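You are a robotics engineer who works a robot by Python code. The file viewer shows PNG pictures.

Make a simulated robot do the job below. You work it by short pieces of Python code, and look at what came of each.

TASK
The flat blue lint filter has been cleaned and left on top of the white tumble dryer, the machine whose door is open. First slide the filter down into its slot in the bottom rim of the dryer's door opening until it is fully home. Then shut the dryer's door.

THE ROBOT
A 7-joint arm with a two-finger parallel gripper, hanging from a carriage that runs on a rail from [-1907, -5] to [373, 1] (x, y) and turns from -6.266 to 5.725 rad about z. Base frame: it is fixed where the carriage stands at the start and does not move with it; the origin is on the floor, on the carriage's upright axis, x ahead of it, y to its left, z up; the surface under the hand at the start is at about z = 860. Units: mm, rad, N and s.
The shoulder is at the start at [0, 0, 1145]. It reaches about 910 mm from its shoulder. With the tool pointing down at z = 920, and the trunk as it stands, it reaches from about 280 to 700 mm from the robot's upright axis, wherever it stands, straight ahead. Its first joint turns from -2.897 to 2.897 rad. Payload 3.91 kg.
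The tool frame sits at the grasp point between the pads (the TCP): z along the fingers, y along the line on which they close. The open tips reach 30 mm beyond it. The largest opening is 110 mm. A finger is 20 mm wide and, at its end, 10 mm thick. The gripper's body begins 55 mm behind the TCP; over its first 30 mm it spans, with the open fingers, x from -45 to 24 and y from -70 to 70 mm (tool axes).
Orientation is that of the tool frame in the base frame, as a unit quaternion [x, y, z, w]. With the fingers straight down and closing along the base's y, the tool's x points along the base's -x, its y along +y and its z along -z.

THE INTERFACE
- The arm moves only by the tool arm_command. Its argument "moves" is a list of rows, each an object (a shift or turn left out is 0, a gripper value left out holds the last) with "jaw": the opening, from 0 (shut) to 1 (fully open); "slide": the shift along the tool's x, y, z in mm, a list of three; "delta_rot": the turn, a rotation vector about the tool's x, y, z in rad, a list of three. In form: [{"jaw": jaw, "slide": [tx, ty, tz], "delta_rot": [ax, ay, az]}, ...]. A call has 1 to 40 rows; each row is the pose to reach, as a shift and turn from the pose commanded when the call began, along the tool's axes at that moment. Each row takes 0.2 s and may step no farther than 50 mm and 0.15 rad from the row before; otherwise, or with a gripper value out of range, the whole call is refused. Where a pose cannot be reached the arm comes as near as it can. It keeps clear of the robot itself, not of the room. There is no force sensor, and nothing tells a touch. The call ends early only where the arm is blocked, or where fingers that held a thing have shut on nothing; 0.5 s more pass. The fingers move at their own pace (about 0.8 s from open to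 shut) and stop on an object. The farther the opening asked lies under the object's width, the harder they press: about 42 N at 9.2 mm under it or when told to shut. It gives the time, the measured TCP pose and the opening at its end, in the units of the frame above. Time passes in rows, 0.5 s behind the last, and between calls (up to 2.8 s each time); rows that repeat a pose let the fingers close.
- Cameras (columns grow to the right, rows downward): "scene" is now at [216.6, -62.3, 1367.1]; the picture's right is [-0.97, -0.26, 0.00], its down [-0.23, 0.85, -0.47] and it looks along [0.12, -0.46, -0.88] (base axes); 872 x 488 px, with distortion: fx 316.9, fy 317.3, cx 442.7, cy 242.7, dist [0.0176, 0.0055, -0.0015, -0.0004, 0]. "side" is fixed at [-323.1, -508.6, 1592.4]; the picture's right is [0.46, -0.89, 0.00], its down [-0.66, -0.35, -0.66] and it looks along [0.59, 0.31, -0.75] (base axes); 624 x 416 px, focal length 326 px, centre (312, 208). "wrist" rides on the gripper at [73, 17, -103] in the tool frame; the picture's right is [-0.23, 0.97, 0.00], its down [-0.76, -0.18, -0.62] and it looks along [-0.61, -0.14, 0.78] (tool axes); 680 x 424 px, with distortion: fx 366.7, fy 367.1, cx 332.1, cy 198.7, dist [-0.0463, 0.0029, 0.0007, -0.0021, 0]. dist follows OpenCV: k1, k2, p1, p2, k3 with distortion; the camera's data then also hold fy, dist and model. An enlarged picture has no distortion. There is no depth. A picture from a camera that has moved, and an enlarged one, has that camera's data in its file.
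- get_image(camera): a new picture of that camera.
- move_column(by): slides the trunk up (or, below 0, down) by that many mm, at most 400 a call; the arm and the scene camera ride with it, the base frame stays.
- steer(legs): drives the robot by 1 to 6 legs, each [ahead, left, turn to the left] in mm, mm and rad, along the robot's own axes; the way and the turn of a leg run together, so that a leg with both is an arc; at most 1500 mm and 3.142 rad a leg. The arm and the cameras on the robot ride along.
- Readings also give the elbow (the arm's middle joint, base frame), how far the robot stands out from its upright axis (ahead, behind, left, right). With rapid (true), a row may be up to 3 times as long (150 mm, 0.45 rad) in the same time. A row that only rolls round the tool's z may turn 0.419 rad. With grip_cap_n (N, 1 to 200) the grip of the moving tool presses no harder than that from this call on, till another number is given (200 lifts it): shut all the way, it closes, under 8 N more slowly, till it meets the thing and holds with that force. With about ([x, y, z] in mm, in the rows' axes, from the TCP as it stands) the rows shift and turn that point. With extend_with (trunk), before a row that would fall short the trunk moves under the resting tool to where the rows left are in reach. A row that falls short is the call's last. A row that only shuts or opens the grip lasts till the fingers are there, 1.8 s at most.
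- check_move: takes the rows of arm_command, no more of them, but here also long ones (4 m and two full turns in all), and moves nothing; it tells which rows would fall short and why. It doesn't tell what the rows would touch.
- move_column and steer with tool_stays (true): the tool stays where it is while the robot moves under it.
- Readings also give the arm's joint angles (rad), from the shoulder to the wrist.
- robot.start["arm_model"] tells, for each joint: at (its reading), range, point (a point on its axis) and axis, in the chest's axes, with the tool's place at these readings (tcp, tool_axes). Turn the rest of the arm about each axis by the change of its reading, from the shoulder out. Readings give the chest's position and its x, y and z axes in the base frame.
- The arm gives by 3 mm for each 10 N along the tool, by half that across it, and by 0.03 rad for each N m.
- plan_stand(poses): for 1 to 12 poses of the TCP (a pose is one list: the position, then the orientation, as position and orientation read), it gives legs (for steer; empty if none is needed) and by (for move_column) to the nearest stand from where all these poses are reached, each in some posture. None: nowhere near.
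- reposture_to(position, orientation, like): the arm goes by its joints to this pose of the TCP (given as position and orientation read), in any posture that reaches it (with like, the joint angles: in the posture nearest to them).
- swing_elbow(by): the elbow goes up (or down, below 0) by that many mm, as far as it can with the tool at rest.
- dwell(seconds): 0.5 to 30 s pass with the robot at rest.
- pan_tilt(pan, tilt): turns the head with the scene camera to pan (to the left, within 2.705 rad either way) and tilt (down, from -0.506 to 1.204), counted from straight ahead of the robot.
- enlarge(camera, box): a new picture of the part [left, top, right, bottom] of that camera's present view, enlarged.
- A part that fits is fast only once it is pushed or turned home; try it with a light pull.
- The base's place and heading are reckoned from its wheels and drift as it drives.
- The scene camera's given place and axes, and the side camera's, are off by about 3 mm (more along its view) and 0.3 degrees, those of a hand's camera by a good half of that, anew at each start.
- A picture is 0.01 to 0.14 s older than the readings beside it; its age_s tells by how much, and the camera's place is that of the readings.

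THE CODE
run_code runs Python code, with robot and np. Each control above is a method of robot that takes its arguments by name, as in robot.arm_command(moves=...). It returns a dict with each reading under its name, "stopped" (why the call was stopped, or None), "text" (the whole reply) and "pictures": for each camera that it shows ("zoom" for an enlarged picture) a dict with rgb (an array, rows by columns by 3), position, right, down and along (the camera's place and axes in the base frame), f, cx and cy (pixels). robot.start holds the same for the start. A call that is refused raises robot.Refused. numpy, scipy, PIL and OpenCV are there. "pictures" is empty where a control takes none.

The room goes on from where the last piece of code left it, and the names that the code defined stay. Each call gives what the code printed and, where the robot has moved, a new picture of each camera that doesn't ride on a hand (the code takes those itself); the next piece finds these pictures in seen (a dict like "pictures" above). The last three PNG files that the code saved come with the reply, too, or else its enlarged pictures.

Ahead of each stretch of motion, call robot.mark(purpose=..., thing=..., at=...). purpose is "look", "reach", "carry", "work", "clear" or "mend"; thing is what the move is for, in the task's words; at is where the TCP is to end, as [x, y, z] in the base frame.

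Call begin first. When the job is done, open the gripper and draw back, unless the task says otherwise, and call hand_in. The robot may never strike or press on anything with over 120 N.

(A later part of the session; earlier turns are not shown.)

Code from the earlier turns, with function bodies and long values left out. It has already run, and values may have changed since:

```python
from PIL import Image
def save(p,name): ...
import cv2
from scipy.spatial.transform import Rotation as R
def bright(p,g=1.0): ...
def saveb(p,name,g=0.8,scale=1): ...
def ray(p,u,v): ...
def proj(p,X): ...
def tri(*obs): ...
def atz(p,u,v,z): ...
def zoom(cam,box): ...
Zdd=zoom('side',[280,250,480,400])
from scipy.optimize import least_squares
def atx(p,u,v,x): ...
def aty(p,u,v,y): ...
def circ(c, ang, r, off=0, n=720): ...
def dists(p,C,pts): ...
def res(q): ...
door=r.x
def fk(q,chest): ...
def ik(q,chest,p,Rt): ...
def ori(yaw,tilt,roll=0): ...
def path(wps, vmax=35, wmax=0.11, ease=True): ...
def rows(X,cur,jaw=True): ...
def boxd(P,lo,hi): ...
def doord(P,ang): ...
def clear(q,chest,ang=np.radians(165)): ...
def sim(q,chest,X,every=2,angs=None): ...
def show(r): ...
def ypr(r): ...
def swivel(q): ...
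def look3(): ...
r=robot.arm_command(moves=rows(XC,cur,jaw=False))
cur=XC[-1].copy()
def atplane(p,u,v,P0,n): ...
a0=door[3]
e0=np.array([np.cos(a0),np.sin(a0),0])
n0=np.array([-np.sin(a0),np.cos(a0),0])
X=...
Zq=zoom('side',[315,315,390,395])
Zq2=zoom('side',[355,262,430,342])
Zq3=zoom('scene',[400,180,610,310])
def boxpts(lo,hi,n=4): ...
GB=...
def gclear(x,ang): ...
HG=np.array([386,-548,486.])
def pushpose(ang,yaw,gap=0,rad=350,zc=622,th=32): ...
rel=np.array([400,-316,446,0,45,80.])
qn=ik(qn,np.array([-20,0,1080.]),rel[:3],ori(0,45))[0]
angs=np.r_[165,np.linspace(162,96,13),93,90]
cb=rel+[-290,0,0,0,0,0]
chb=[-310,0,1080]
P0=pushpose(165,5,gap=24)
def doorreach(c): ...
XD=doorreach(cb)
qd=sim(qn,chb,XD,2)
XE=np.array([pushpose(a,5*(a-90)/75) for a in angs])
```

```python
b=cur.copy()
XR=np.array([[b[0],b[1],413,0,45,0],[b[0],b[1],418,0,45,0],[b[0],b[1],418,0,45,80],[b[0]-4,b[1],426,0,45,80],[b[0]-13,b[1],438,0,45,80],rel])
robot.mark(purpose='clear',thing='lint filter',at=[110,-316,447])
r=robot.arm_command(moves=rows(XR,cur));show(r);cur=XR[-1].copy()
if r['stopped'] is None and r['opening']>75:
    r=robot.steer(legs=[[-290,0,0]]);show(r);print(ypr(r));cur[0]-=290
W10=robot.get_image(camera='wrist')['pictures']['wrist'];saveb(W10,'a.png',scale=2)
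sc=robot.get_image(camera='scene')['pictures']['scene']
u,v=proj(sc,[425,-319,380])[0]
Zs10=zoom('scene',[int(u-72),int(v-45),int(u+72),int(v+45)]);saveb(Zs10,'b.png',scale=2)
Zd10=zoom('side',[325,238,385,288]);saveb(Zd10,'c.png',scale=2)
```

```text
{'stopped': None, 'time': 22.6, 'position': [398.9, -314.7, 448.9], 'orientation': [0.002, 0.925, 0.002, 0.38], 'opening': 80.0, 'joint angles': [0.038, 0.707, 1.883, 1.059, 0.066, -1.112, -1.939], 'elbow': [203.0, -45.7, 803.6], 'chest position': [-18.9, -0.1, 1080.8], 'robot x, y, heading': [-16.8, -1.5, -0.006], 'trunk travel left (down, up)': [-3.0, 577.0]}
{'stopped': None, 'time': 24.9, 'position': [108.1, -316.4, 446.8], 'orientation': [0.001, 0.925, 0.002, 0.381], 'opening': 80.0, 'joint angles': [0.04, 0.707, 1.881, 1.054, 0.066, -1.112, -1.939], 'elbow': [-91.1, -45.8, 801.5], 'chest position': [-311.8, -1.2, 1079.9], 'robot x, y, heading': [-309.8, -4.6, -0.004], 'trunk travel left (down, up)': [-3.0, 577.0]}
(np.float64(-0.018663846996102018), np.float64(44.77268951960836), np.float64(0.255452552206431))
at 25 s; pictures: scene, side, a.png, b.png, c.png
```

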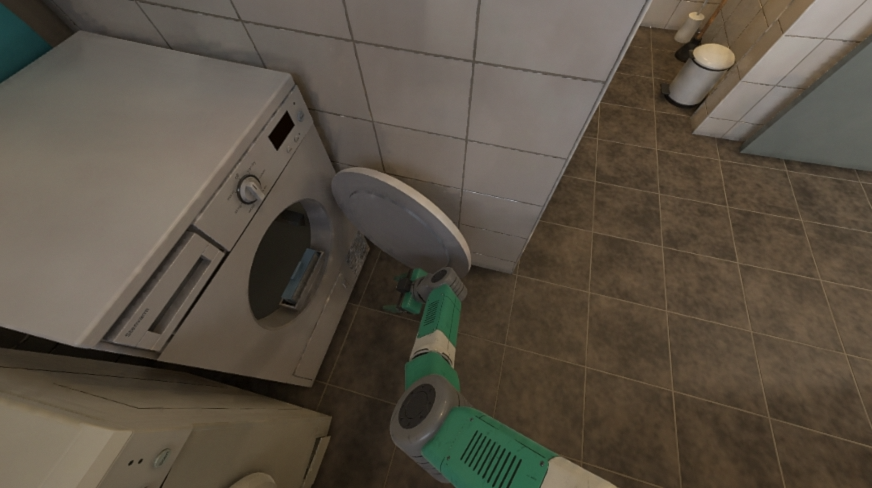

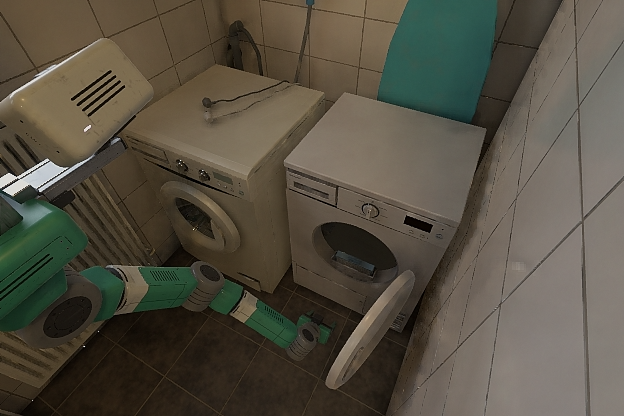

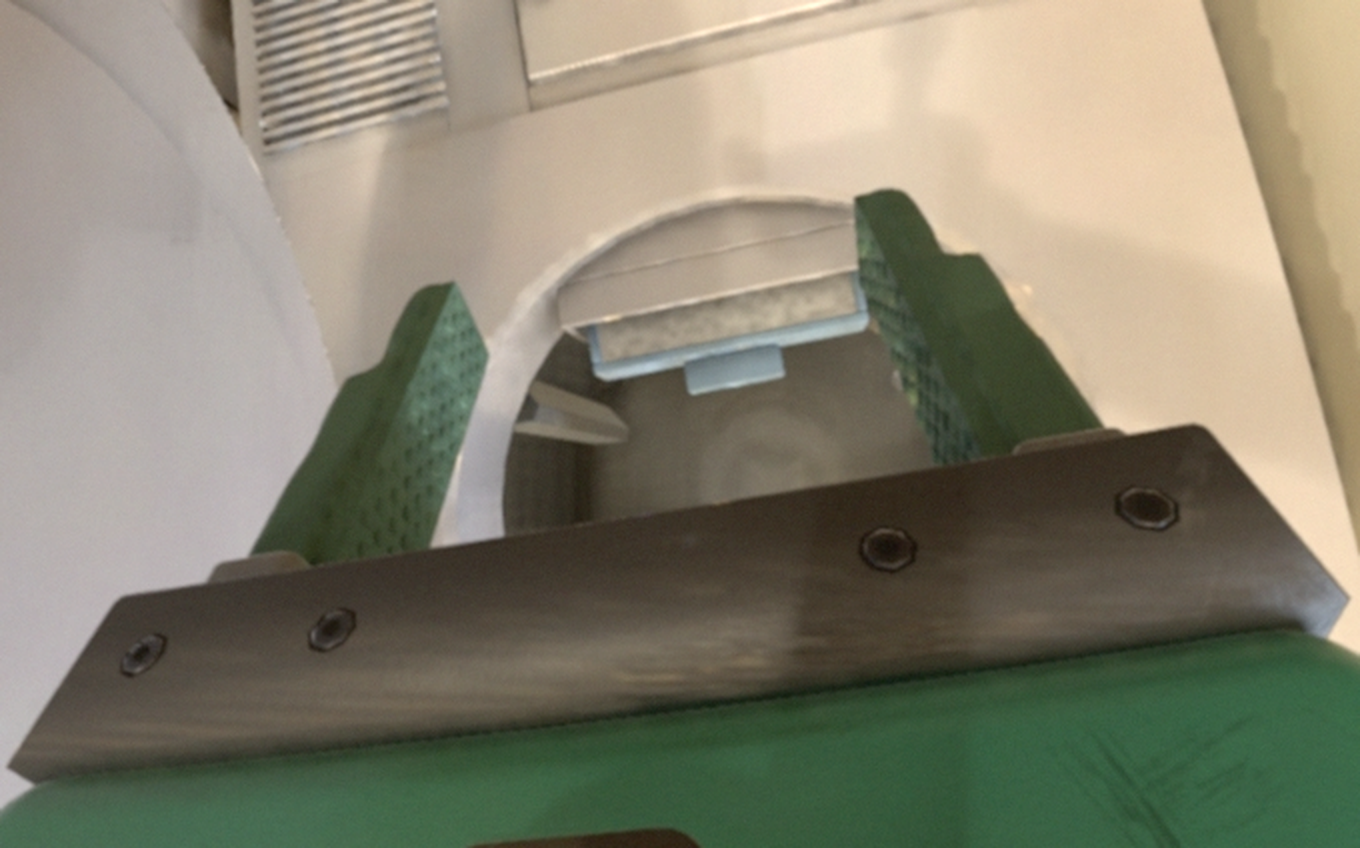

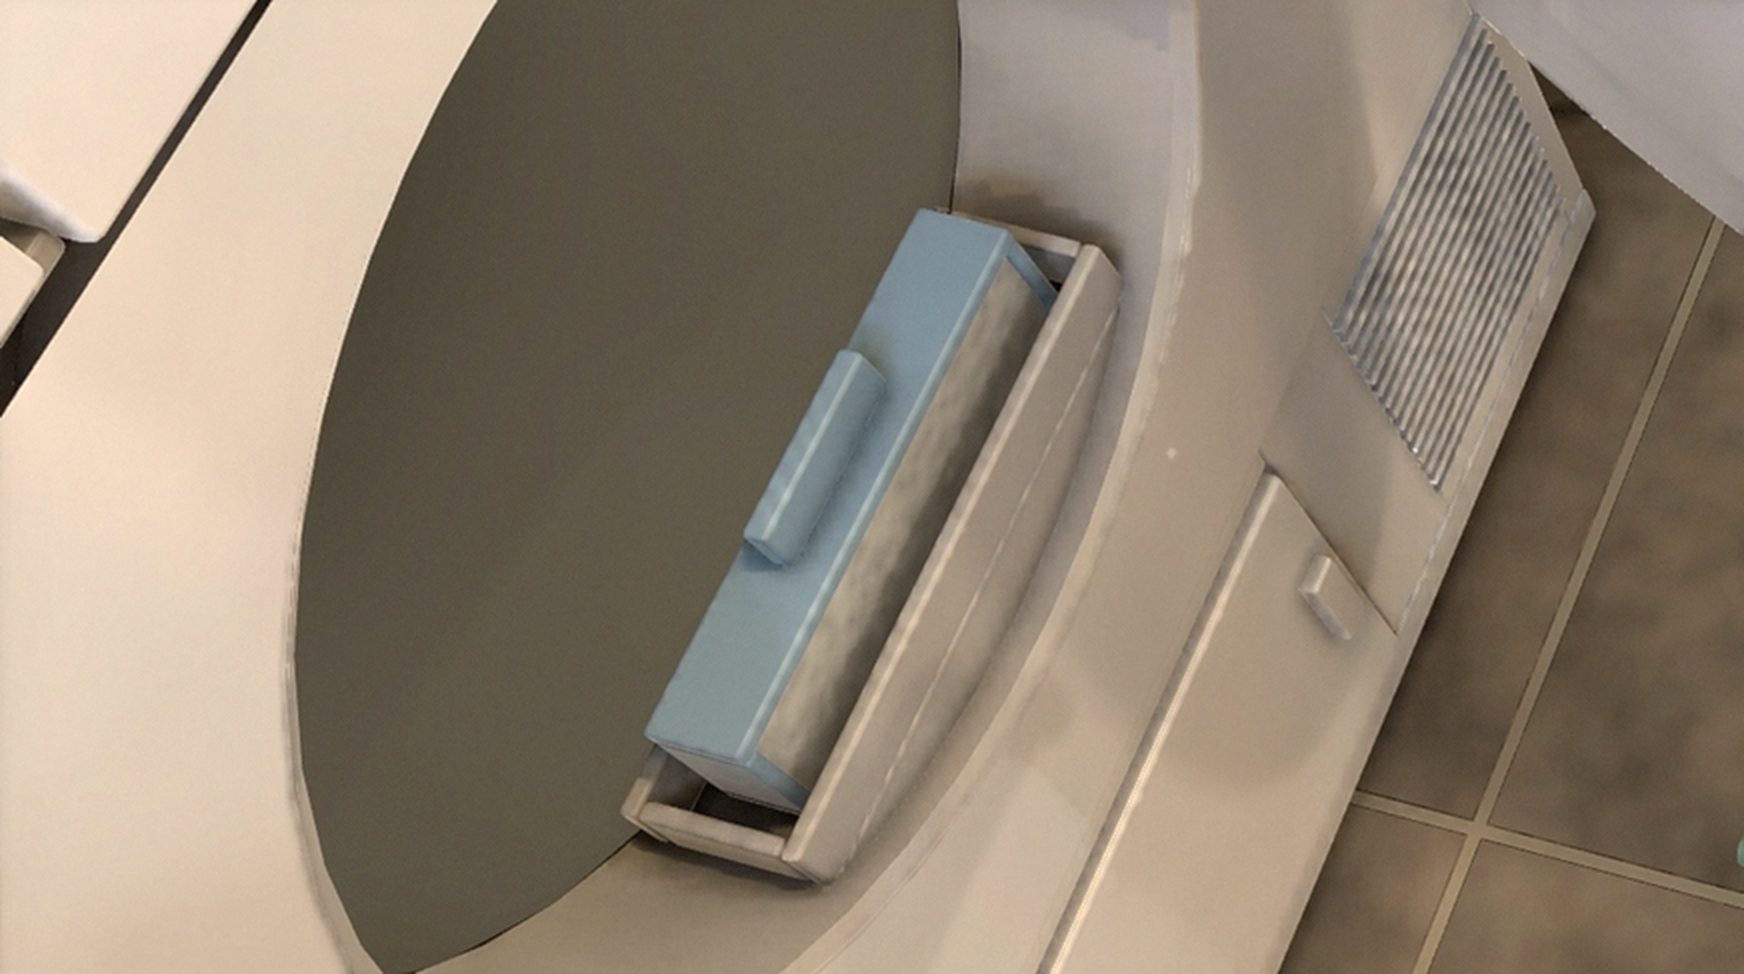

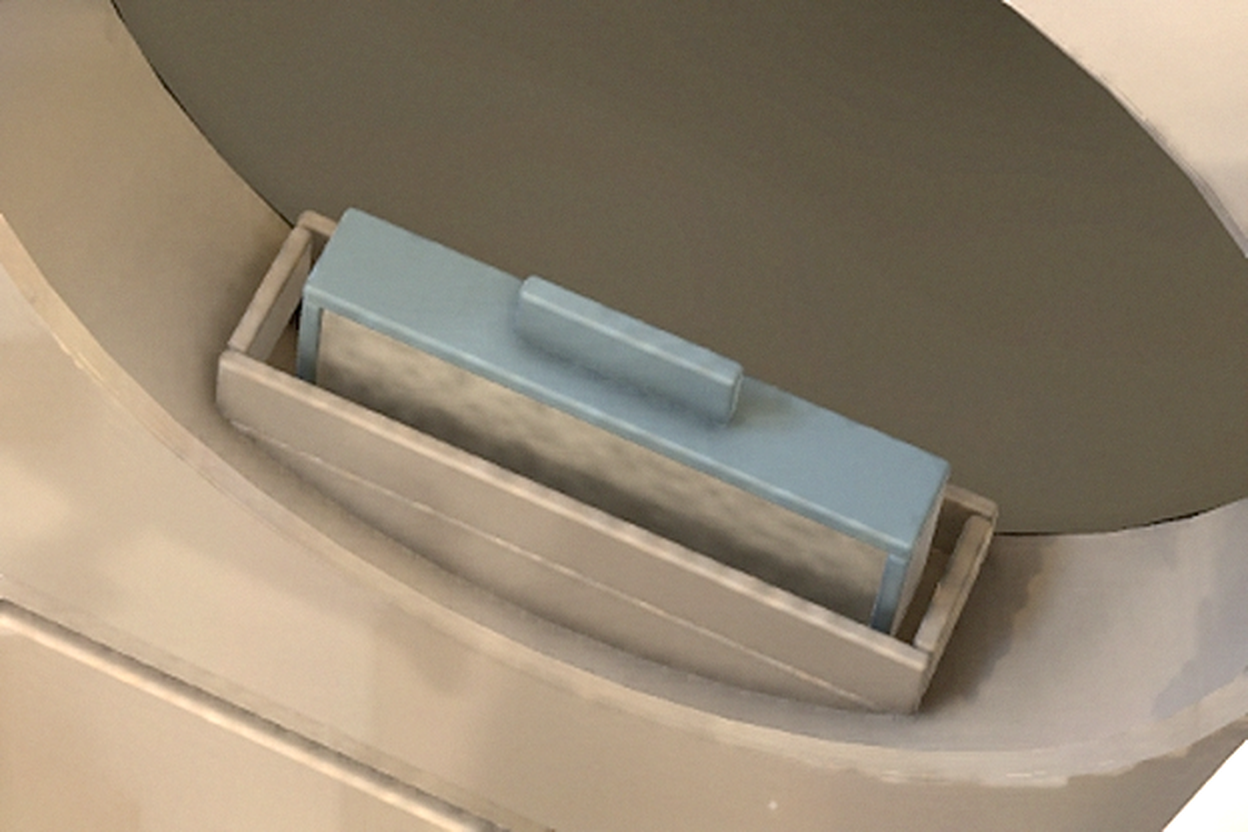

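```python
print('rim',atx(W10,700/2,301/2,407)[2],'seam',atx(W10,700/2,253/2,407)[2],'filter top',atx(W10,600/2,379/2,420)[2],atx(W10,862/2,326/2,420)[2])
cur=np.array([109,-317,446,0,45,80.])
XD=doorreach(cur);rw=rows(XD,cur)
c=robot.check_move(moves=rows(np.vstack([XD,XE]),cur));print(c['text'])
if 'every row' in c['text']:
    robot.mark(purpose='reach',thing="dryer's door",at=[float(a) for a in P0[:3]])
    r=robot.arm_command(moves=rw);show(r);print(ypr(r));cur=XD[-1].copy()
W11=robot.get_image(camera='wrist')['pictures']['wrist'];saveb(W11,'a.png',scale=2)
Zd11=zoom('side',[280,260,480,410]);saveb(Zd11,'b.png',scale=2)
```

```text
rim 362.19410696287684 seam 333.4353289695981 filter top 394.3076473870915 393.25338158047174
every row is in reach
{'stopped': None, 'time': 28.4, 'position': [0.7, -522.7, 637.4], 'orientation': [-0.038, 0.923, 0.022, 0.382], 'opening': 0.0, 'joint angles': [0.651, 0.88, 1.375, 1.105, -0.119, -1.649, -1.855], 'elbow': [-112.3, -203.3, 860.6], 'chest position': [-312.0, -1.1, 1079.7], 'robot x, y, heading': [-310.3, -4.6, -0.004], 'trunk travel left (down, up)': [-3.0, 577.0]}
(np.float64(4.989943035585304), np.float64(44.99509637489636), np.float64(0.6636453009695744))
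at 28 s; pictures: scene, side, a.png, b.png
```

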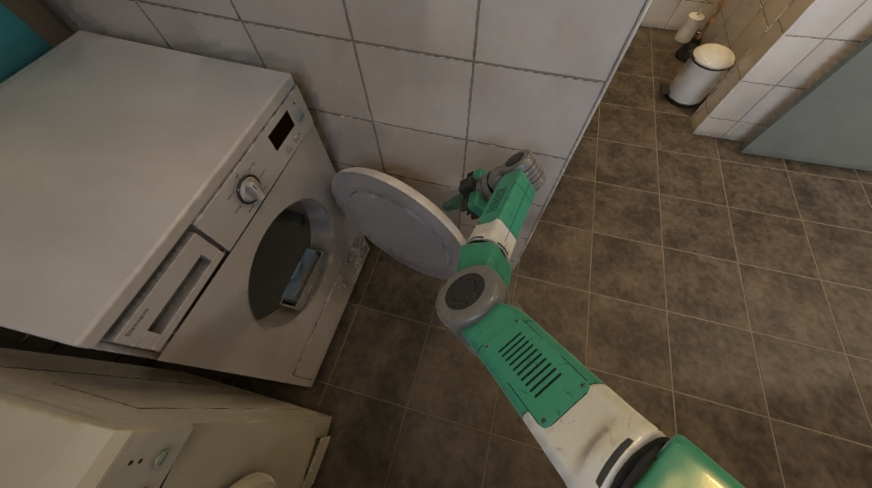

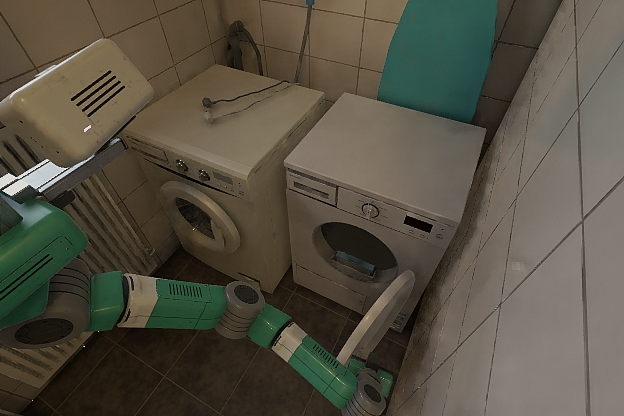

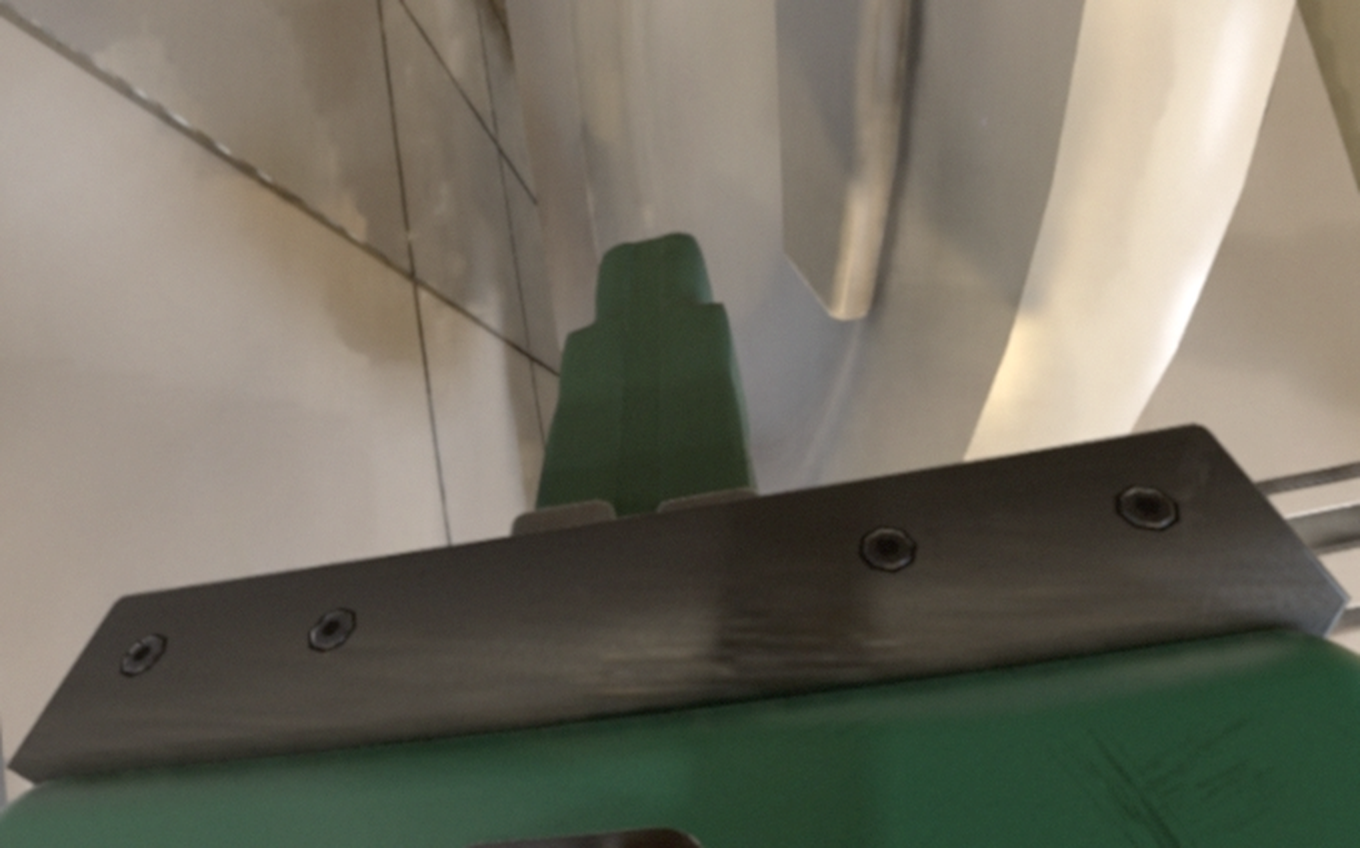

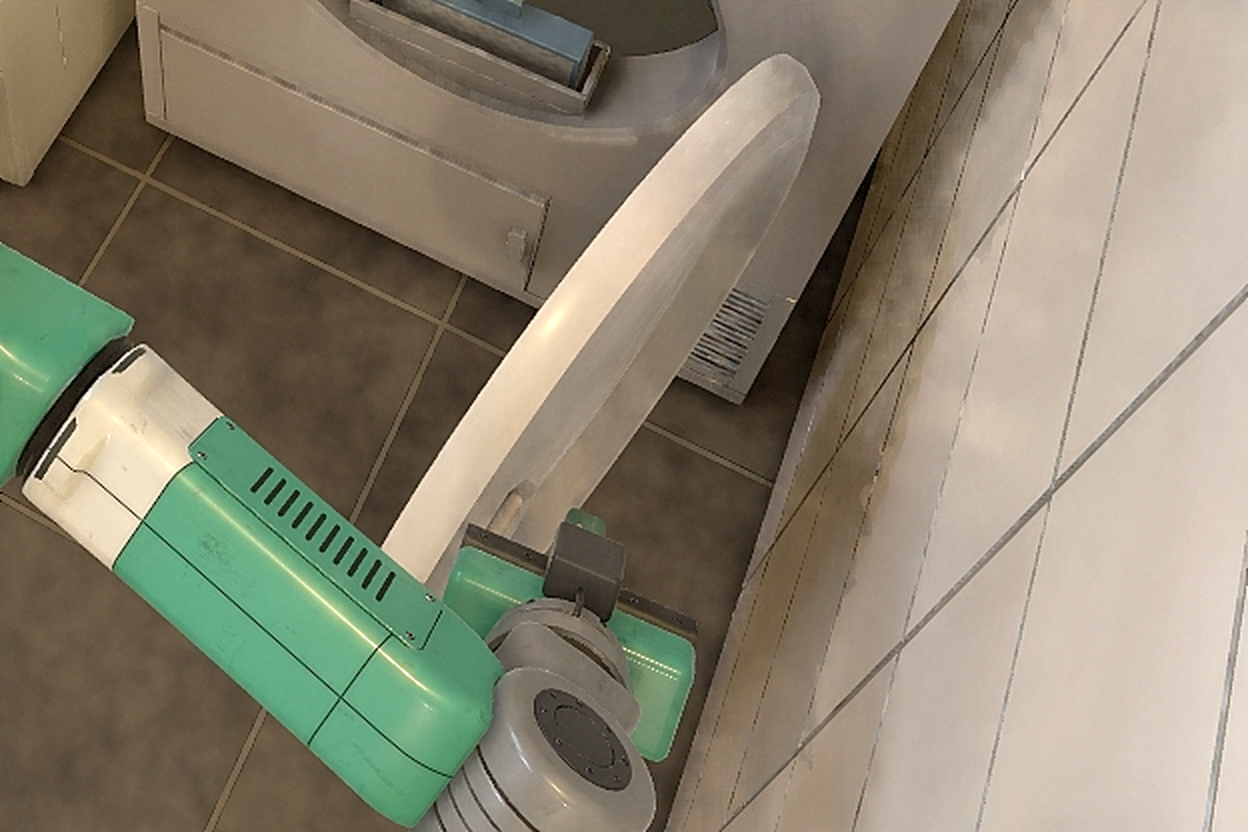

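```python
def dc(X): d=X-door[:3];return np.array([d@e0,d[2],d@n0]).round(1)
for w,sd in [((786,256),(745,341)),((835,320),(716,352)),((866,316),(697,350))]:
    X,e=tri((W11,w[0]/2,w[1]/2),(Zq,sd[0]/2,sd[1]/2));print(dc(X),e)
M=R.from_quat(r['orientation']).as_matrix()
for t in ([10,9,30],[-10,9,30]): print('tip',dc(np.array(r['position'])+M@t))
for rad,zc in ((330,655),(335,650)):
    x=pushpose(165,5,rad=rad,zc=zc);M=ori(5,45);print(x,[dc(x[:3]+M@t) for t in ([10,9,30],[-10,9,30])],gclear(x,165))
```

```text
[113.6 129.5  40.5] [0.0, 0.0]
[127.6 148.   38.7] [0.3, 0.3]
[131.1 148.8  34.3] [0.1, 0.1]
tip [127.1 125.5  63.2]
tip [113.8 139.6  58.5]
[  28.597 -504.134  669.142    5.      45.       0.   ] [array([104.9, 157.1,  38.3]), array([ 91.6, 171.2,  33.5])] {'body_door': 40, 'fing_door': 0, 'wall': 80, 'front': 361}
[  23.767 -502.839  664.142    5.      45.       0.   ] [array([109.9, 152.1,  38.3]), array([ 96.6, 166.2,  33.5])] {'body_door': 39, 'fing_door': 0, 'wall': 82, 'front': 365}
at 28 s; pictures: none, as the robot has not moved
```

```python
kw=dict(rad=322,zc=654)
angs=np.r_[164.5,162,158.5,np.linspace(154,104,11),100,96.5,94,92,90.8,90]
x0=pushpose(165,5,gap=8,**kw)
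XE=np.array([(cur+x0)/2,x0]+[pushpose(a,5*(a-90)/75,**kw) for a in angs])
print(XE[[0,1,2,-1]]);print([gclear(x,a) for x,a in zip(XE[2::6],angs[::6])],gclear(XE[-1],90))
B=GB@ori(0,45).T+XE[-1][:3];print('knob/panel gap',boxd(B,[360,-617,745],[400,-21,862]).min())
rw=rows(XE,cur,jaw=False)
c=robot.check_move(moves=rw);print(c['text'])
if 'every row' in c['text']:
    robot.mark(purpose='work',thing="dryer's door",at=[float(a) for a in XE[-1][:3]])
    r=robot.arm_command(moves=rw);show(r);print(ypr(r));cur=XE[-1].copy();print(cur)
bs=[200,150,400,360];bd=[280,190,445,300]
W12,Zs12,Zd12=look3()
```

```text
[[  18.66  -518.035  652.142    5.      45.       0.   ]
 [  34.254 -513.931  668.142    5.      45.       0.   ]
 [  36.728 -503.359  668.142    4.967   45.       0.   ]
 [ 325.716 -226.     668.142    0.      45.       0.   ]]
[{'body_door': 34, 'fing_door': 0, 'wall': 81, 'front': 352}, {'body_door': 45, 'fing_door': 0, 'wall': 220, 'front': 300}, {'body_door': 48, 'fing_door': 0, 'wall': 335, 'front': 171}, {'body_door': 40, 'fing_door': 0, 'wall': 366, 'front': 70}] {'body_door': 40, 'fing_door': 0, 'wall': 367, 'front': 65}
knob/panel gap 37.909871931289636
every row is in reach
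{'stopped': None, 'time': 33.1, 'position': [326.5, -225.1, 669.1], 'orientation': [0.001, 0.924, 0.003, 0.382], 'opening': 0.0, 'joint angles': [-0.295, 1.026, 1.62, 1.292, -0.281, -1.087, -1.326], 'elbow': [-10.9, 49.2, 897.1], 'chest position': [-311.9, -1.2, 1080.4], 'robot x, y, heading': [-310.3, -4.6, -0.004], 'trunk travel left (down, up)': [-3.0, 577.0]}
(np.float64(0.02544721306715262), np.float64(44.92243169347485), np.float64(0.36152901889855626))
[ 325.716 -226.     668.142    0.      45.       0.   ]
at 33 s; pictures: scene, side, a.png, b.png, c.png
```

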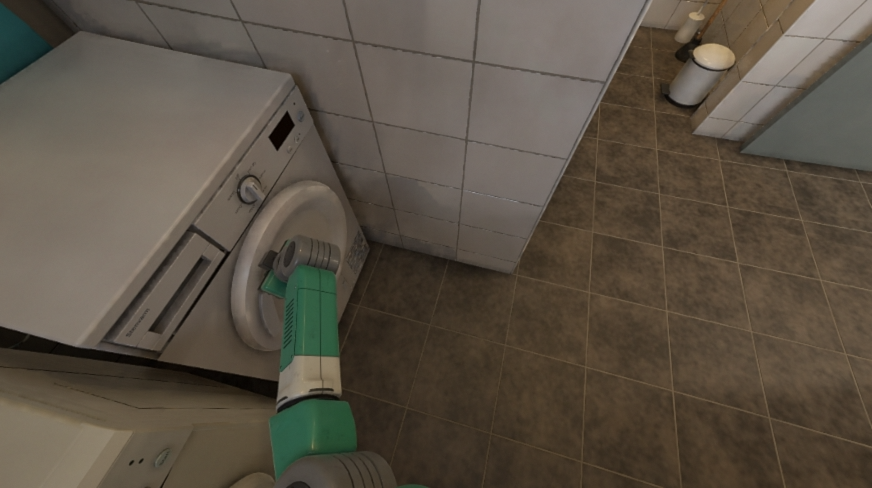

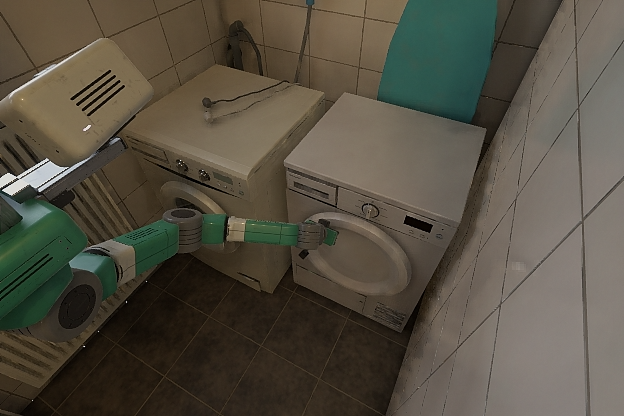

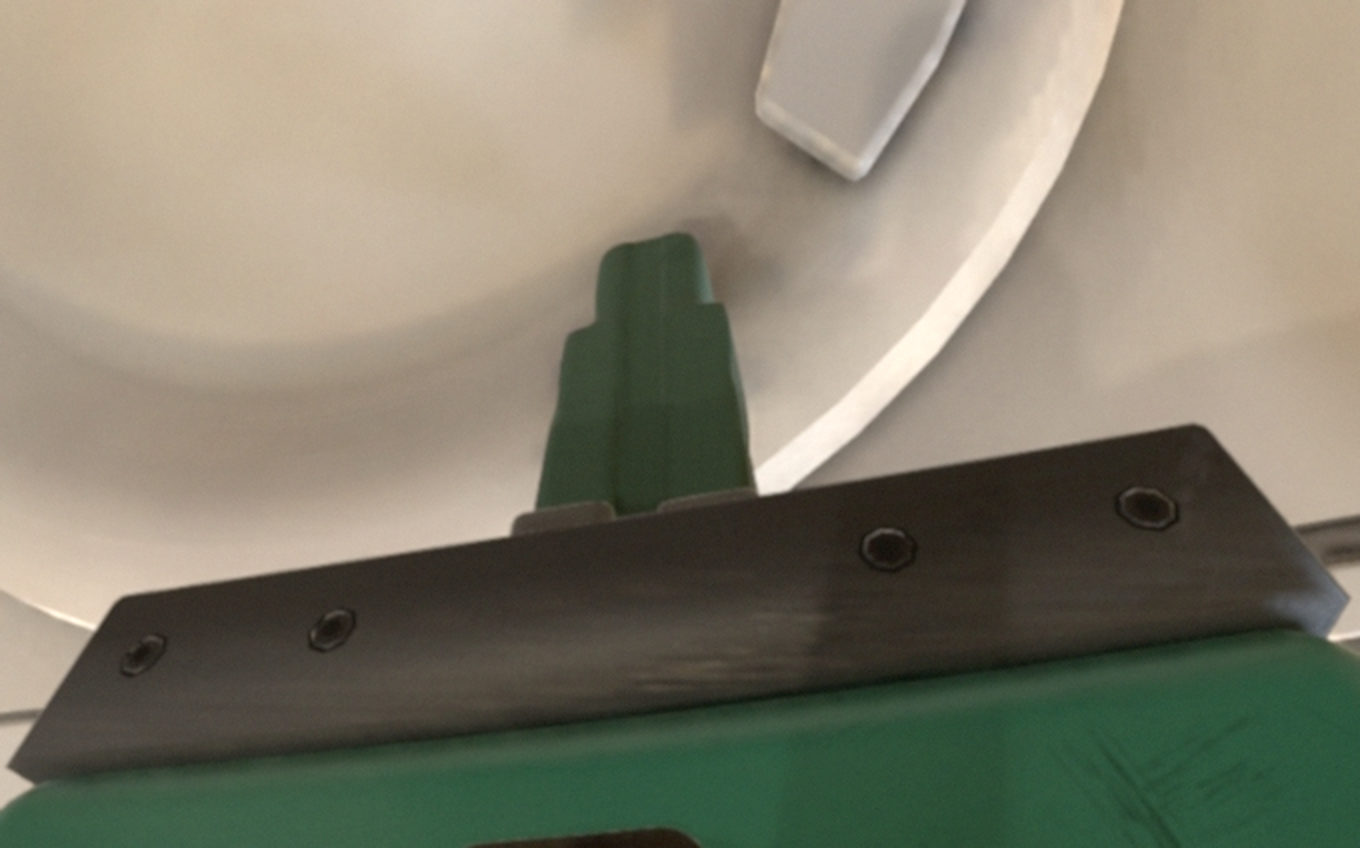

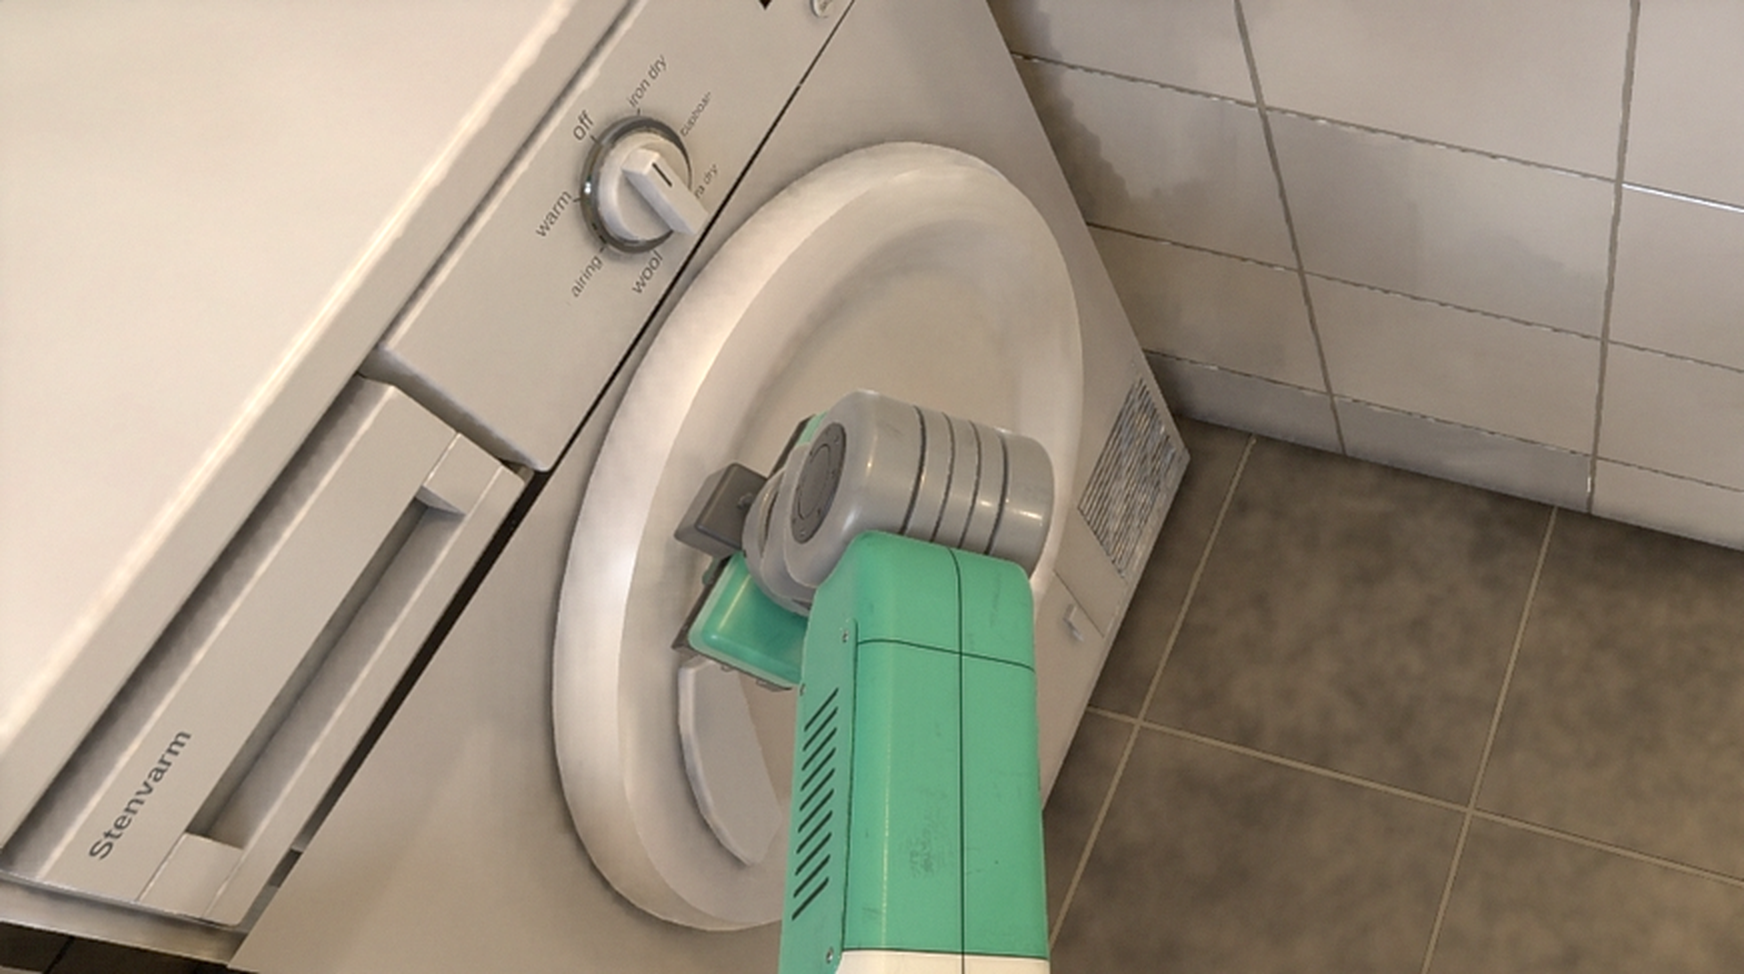

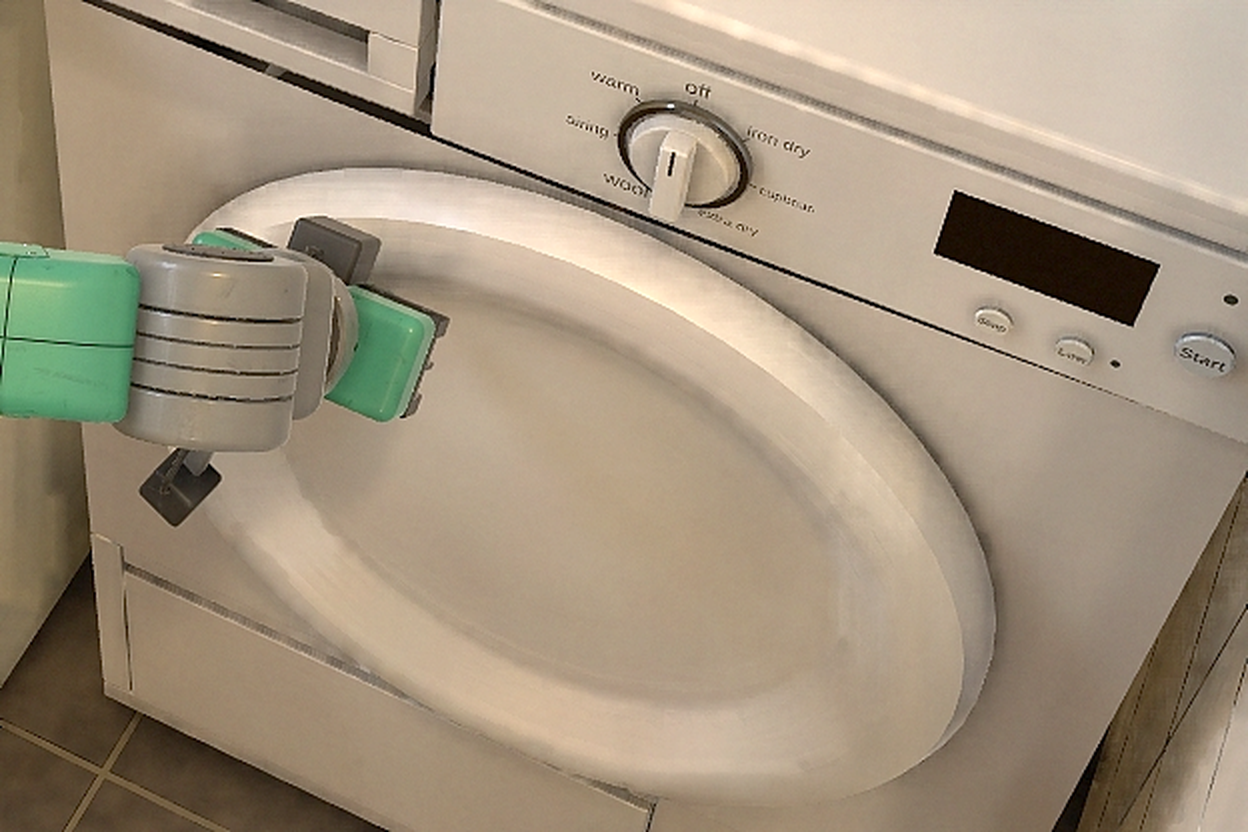

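```python
s_in=[(900,142),(830,160),(740,222),(660,330),(600,460),(565,580),(553,700),(565,800),(610,885),(680,925)]
d_in=[(215,213),(290,176),(380,167),(500,183),(620,222),(760,298),(880,402),(960,505),(996,620),(975,705)]
def res(q): return np.r_[dists(Zs12,circ(q[:3],q[3],q[4]),s_in),dists(Zd12,circ(q[:3],q[3],q[4]),d_in)]
f=least_squares(res,[388,-319,486,np.radians(91),235],x_scale=[10,10,10,.05,10]);print(f.x,np.degrees(f.x[3]),f.fun.round(1))
XF=np.array([cur+[dx,0,0,0,0,0] for dx in (3.5,7,10)])
robot.mark(purpose='work',thing="dryer's door",at=[float(a) for a in XF[-1][:3]])
r=robot.arm_command(moves=rows(XF,cur,jaw=False));show(r);print(ypr(r));cur=XF[-1].copy();print(cur)
W13,Zs13,Zd13=look3()
```

```text
[ 388.724 -318.413  485.529    1.577  236.828] 90.34509079878818 [1.8 1.9 0.4 1.9 2.9 1.8 1.  0.  0.3 0.3 0.4 2.4 2.8 2.8 2.9 2.1 0.4 0.
 0.2 1.1]
{'stopped': None, 'time': 34.0, 'position': [331.3, -226.5, 669.4], 'orientation': [0.003, 0.924, 0.003, 0.381], 'opening': 0.0, 'joint angles': [-0.276, 1.033, 1.606, 1.258, -0.291, -1.073, -1.314], 'elbow': [-8.7, 44.9, 899.1], 'chest position': [-312.5, -0.1, 1080.2], 'robot x, y, heading': [-316.4, -1.2, -0.003], 'trunk travel left (down, up)': [-3.0, 577.0]}
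(np.float64(-0.18687099530119283), np.float64(44.81566420015478), np.float64(0.44909985678795683))
[ 335.716 -226.     668.142    0.      45.       0.   ]
at 34 s; pictures: scene, side, a.png, b.png, c.png
```

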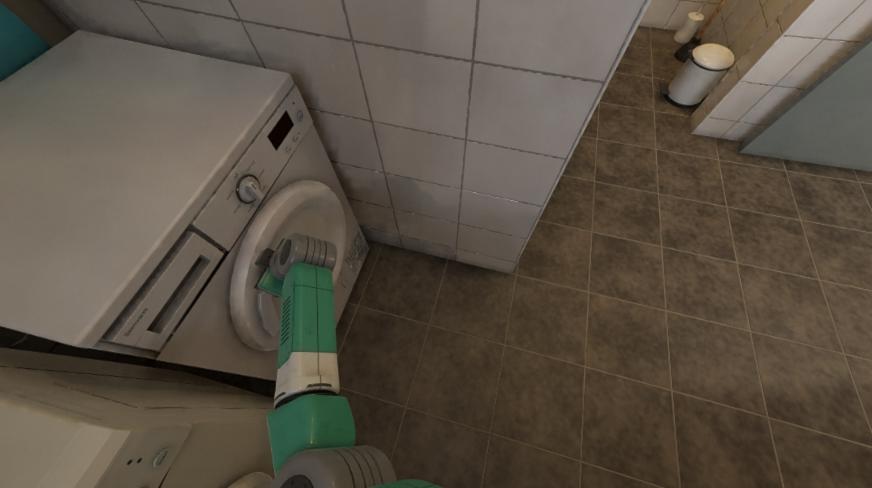

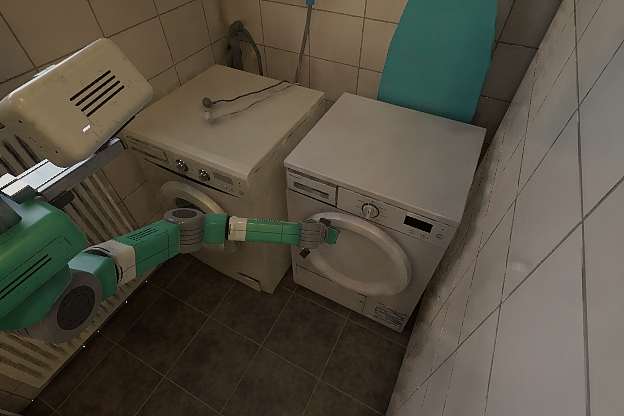

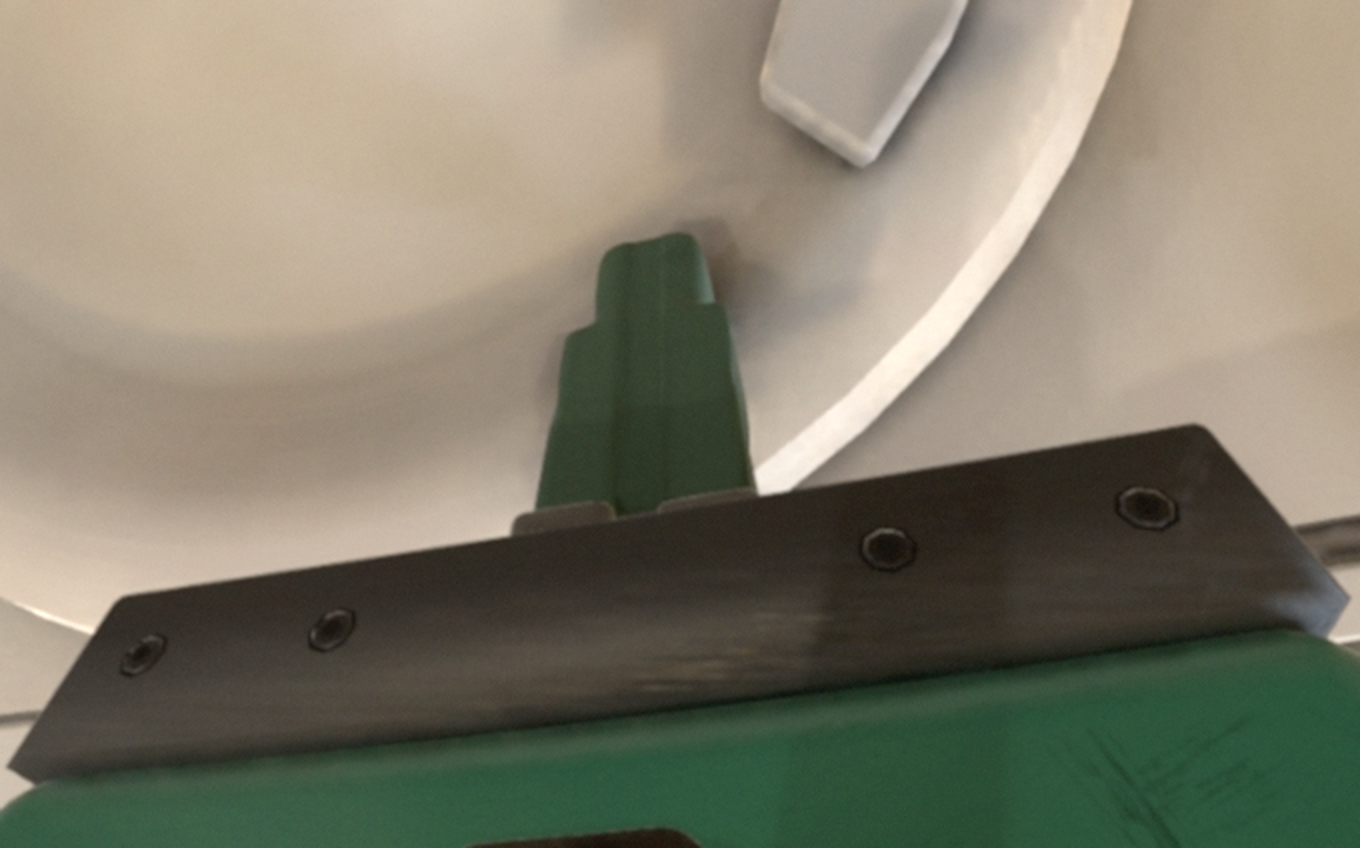

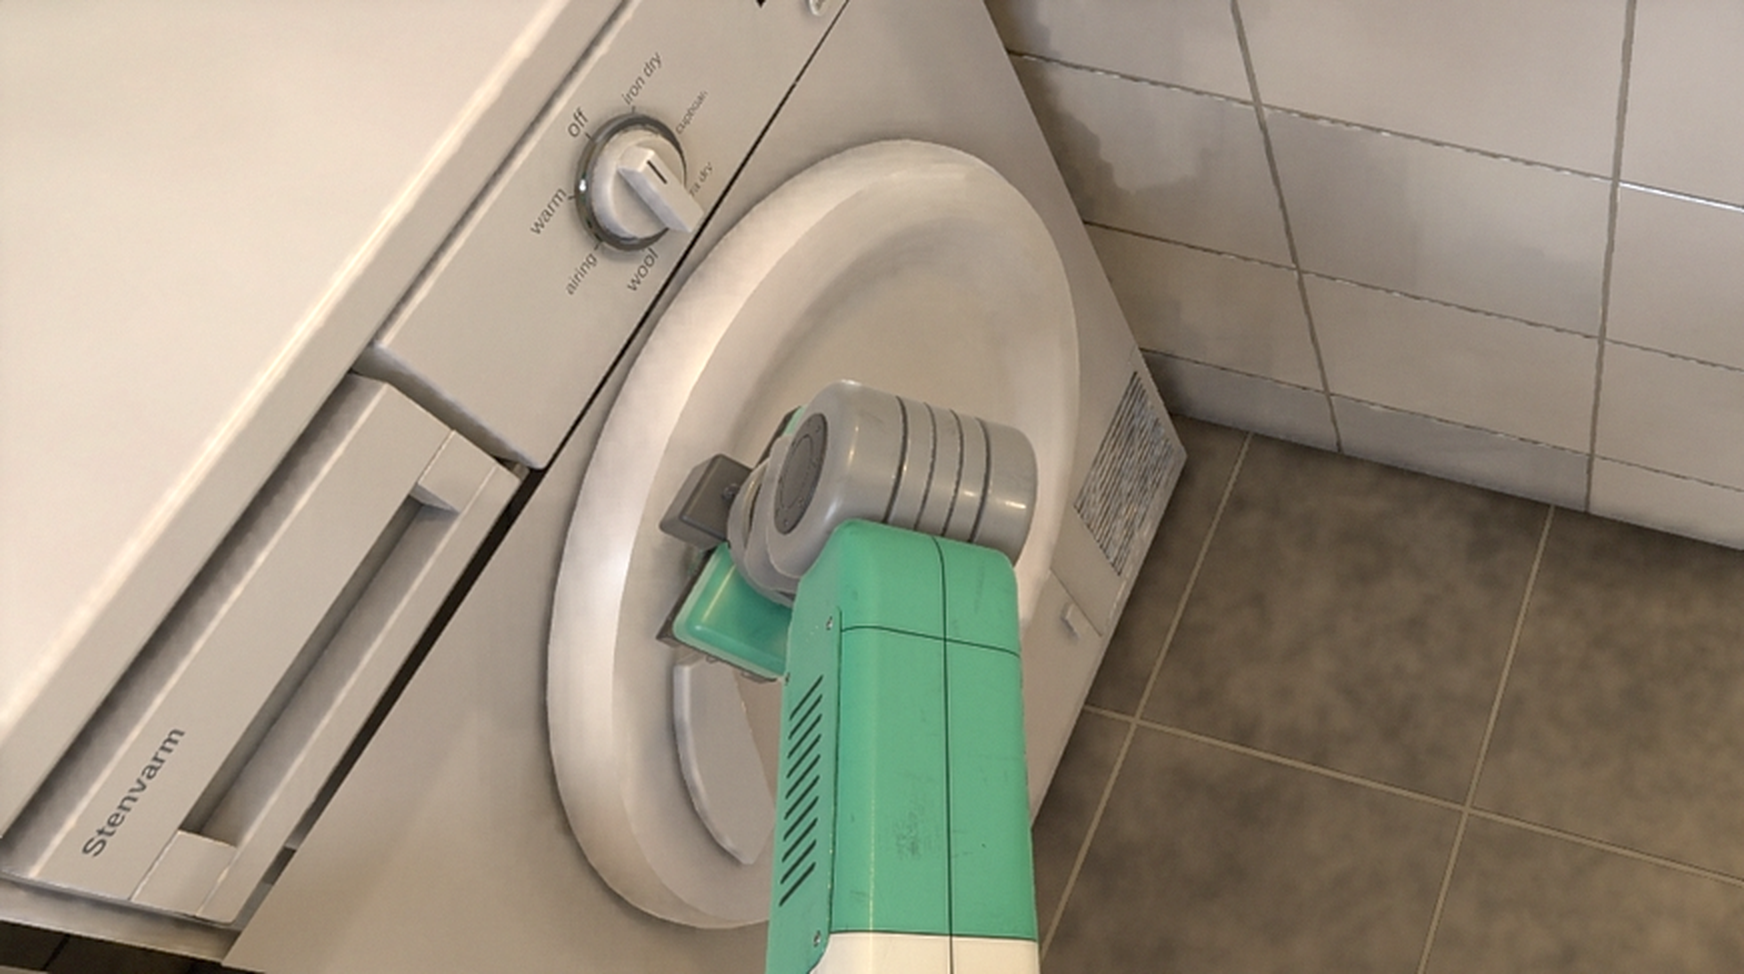

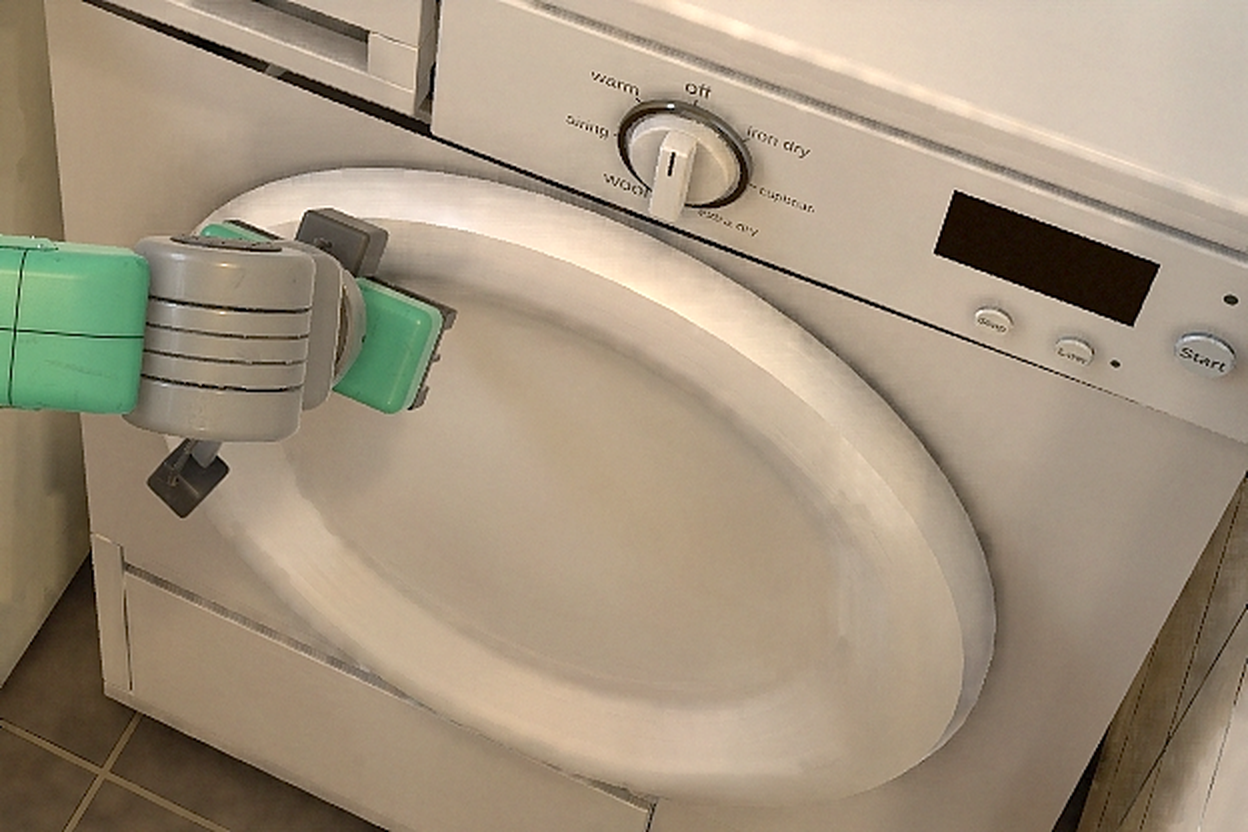

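```python
sc=robot.get_image(camera='scene')['pictures']['scene']
A=zoom('scene',[205,270,305,360]);saveb(A,'a.png',scale=2)
B=zoom('scene',[260,170,360,235]);saveb(B,'b.png',scale=2)
im=np.array(Image.fromarray(bright(Zs13,0.8)).resize((1744,974),Image.LANCZOS))
H=np.array([379.8,-555.9,485.5])
for da,col in ((0,(255,0,0)),(2,(0,0,255))):
    c=H+R.from_euler('z',da,degrees=True).apply(f.x[:3]-H)
    for u,v in proj(Zs13,circ(c,np.radians(90.17+da),236,n=90))*2: cv2.circle(im,(int(round(u)),int(round(v))),2,col,-1)
Image.fromarray(im).save('c.png')
```

```text
at 34 s; pictures: a.png, b.png, c.png
```

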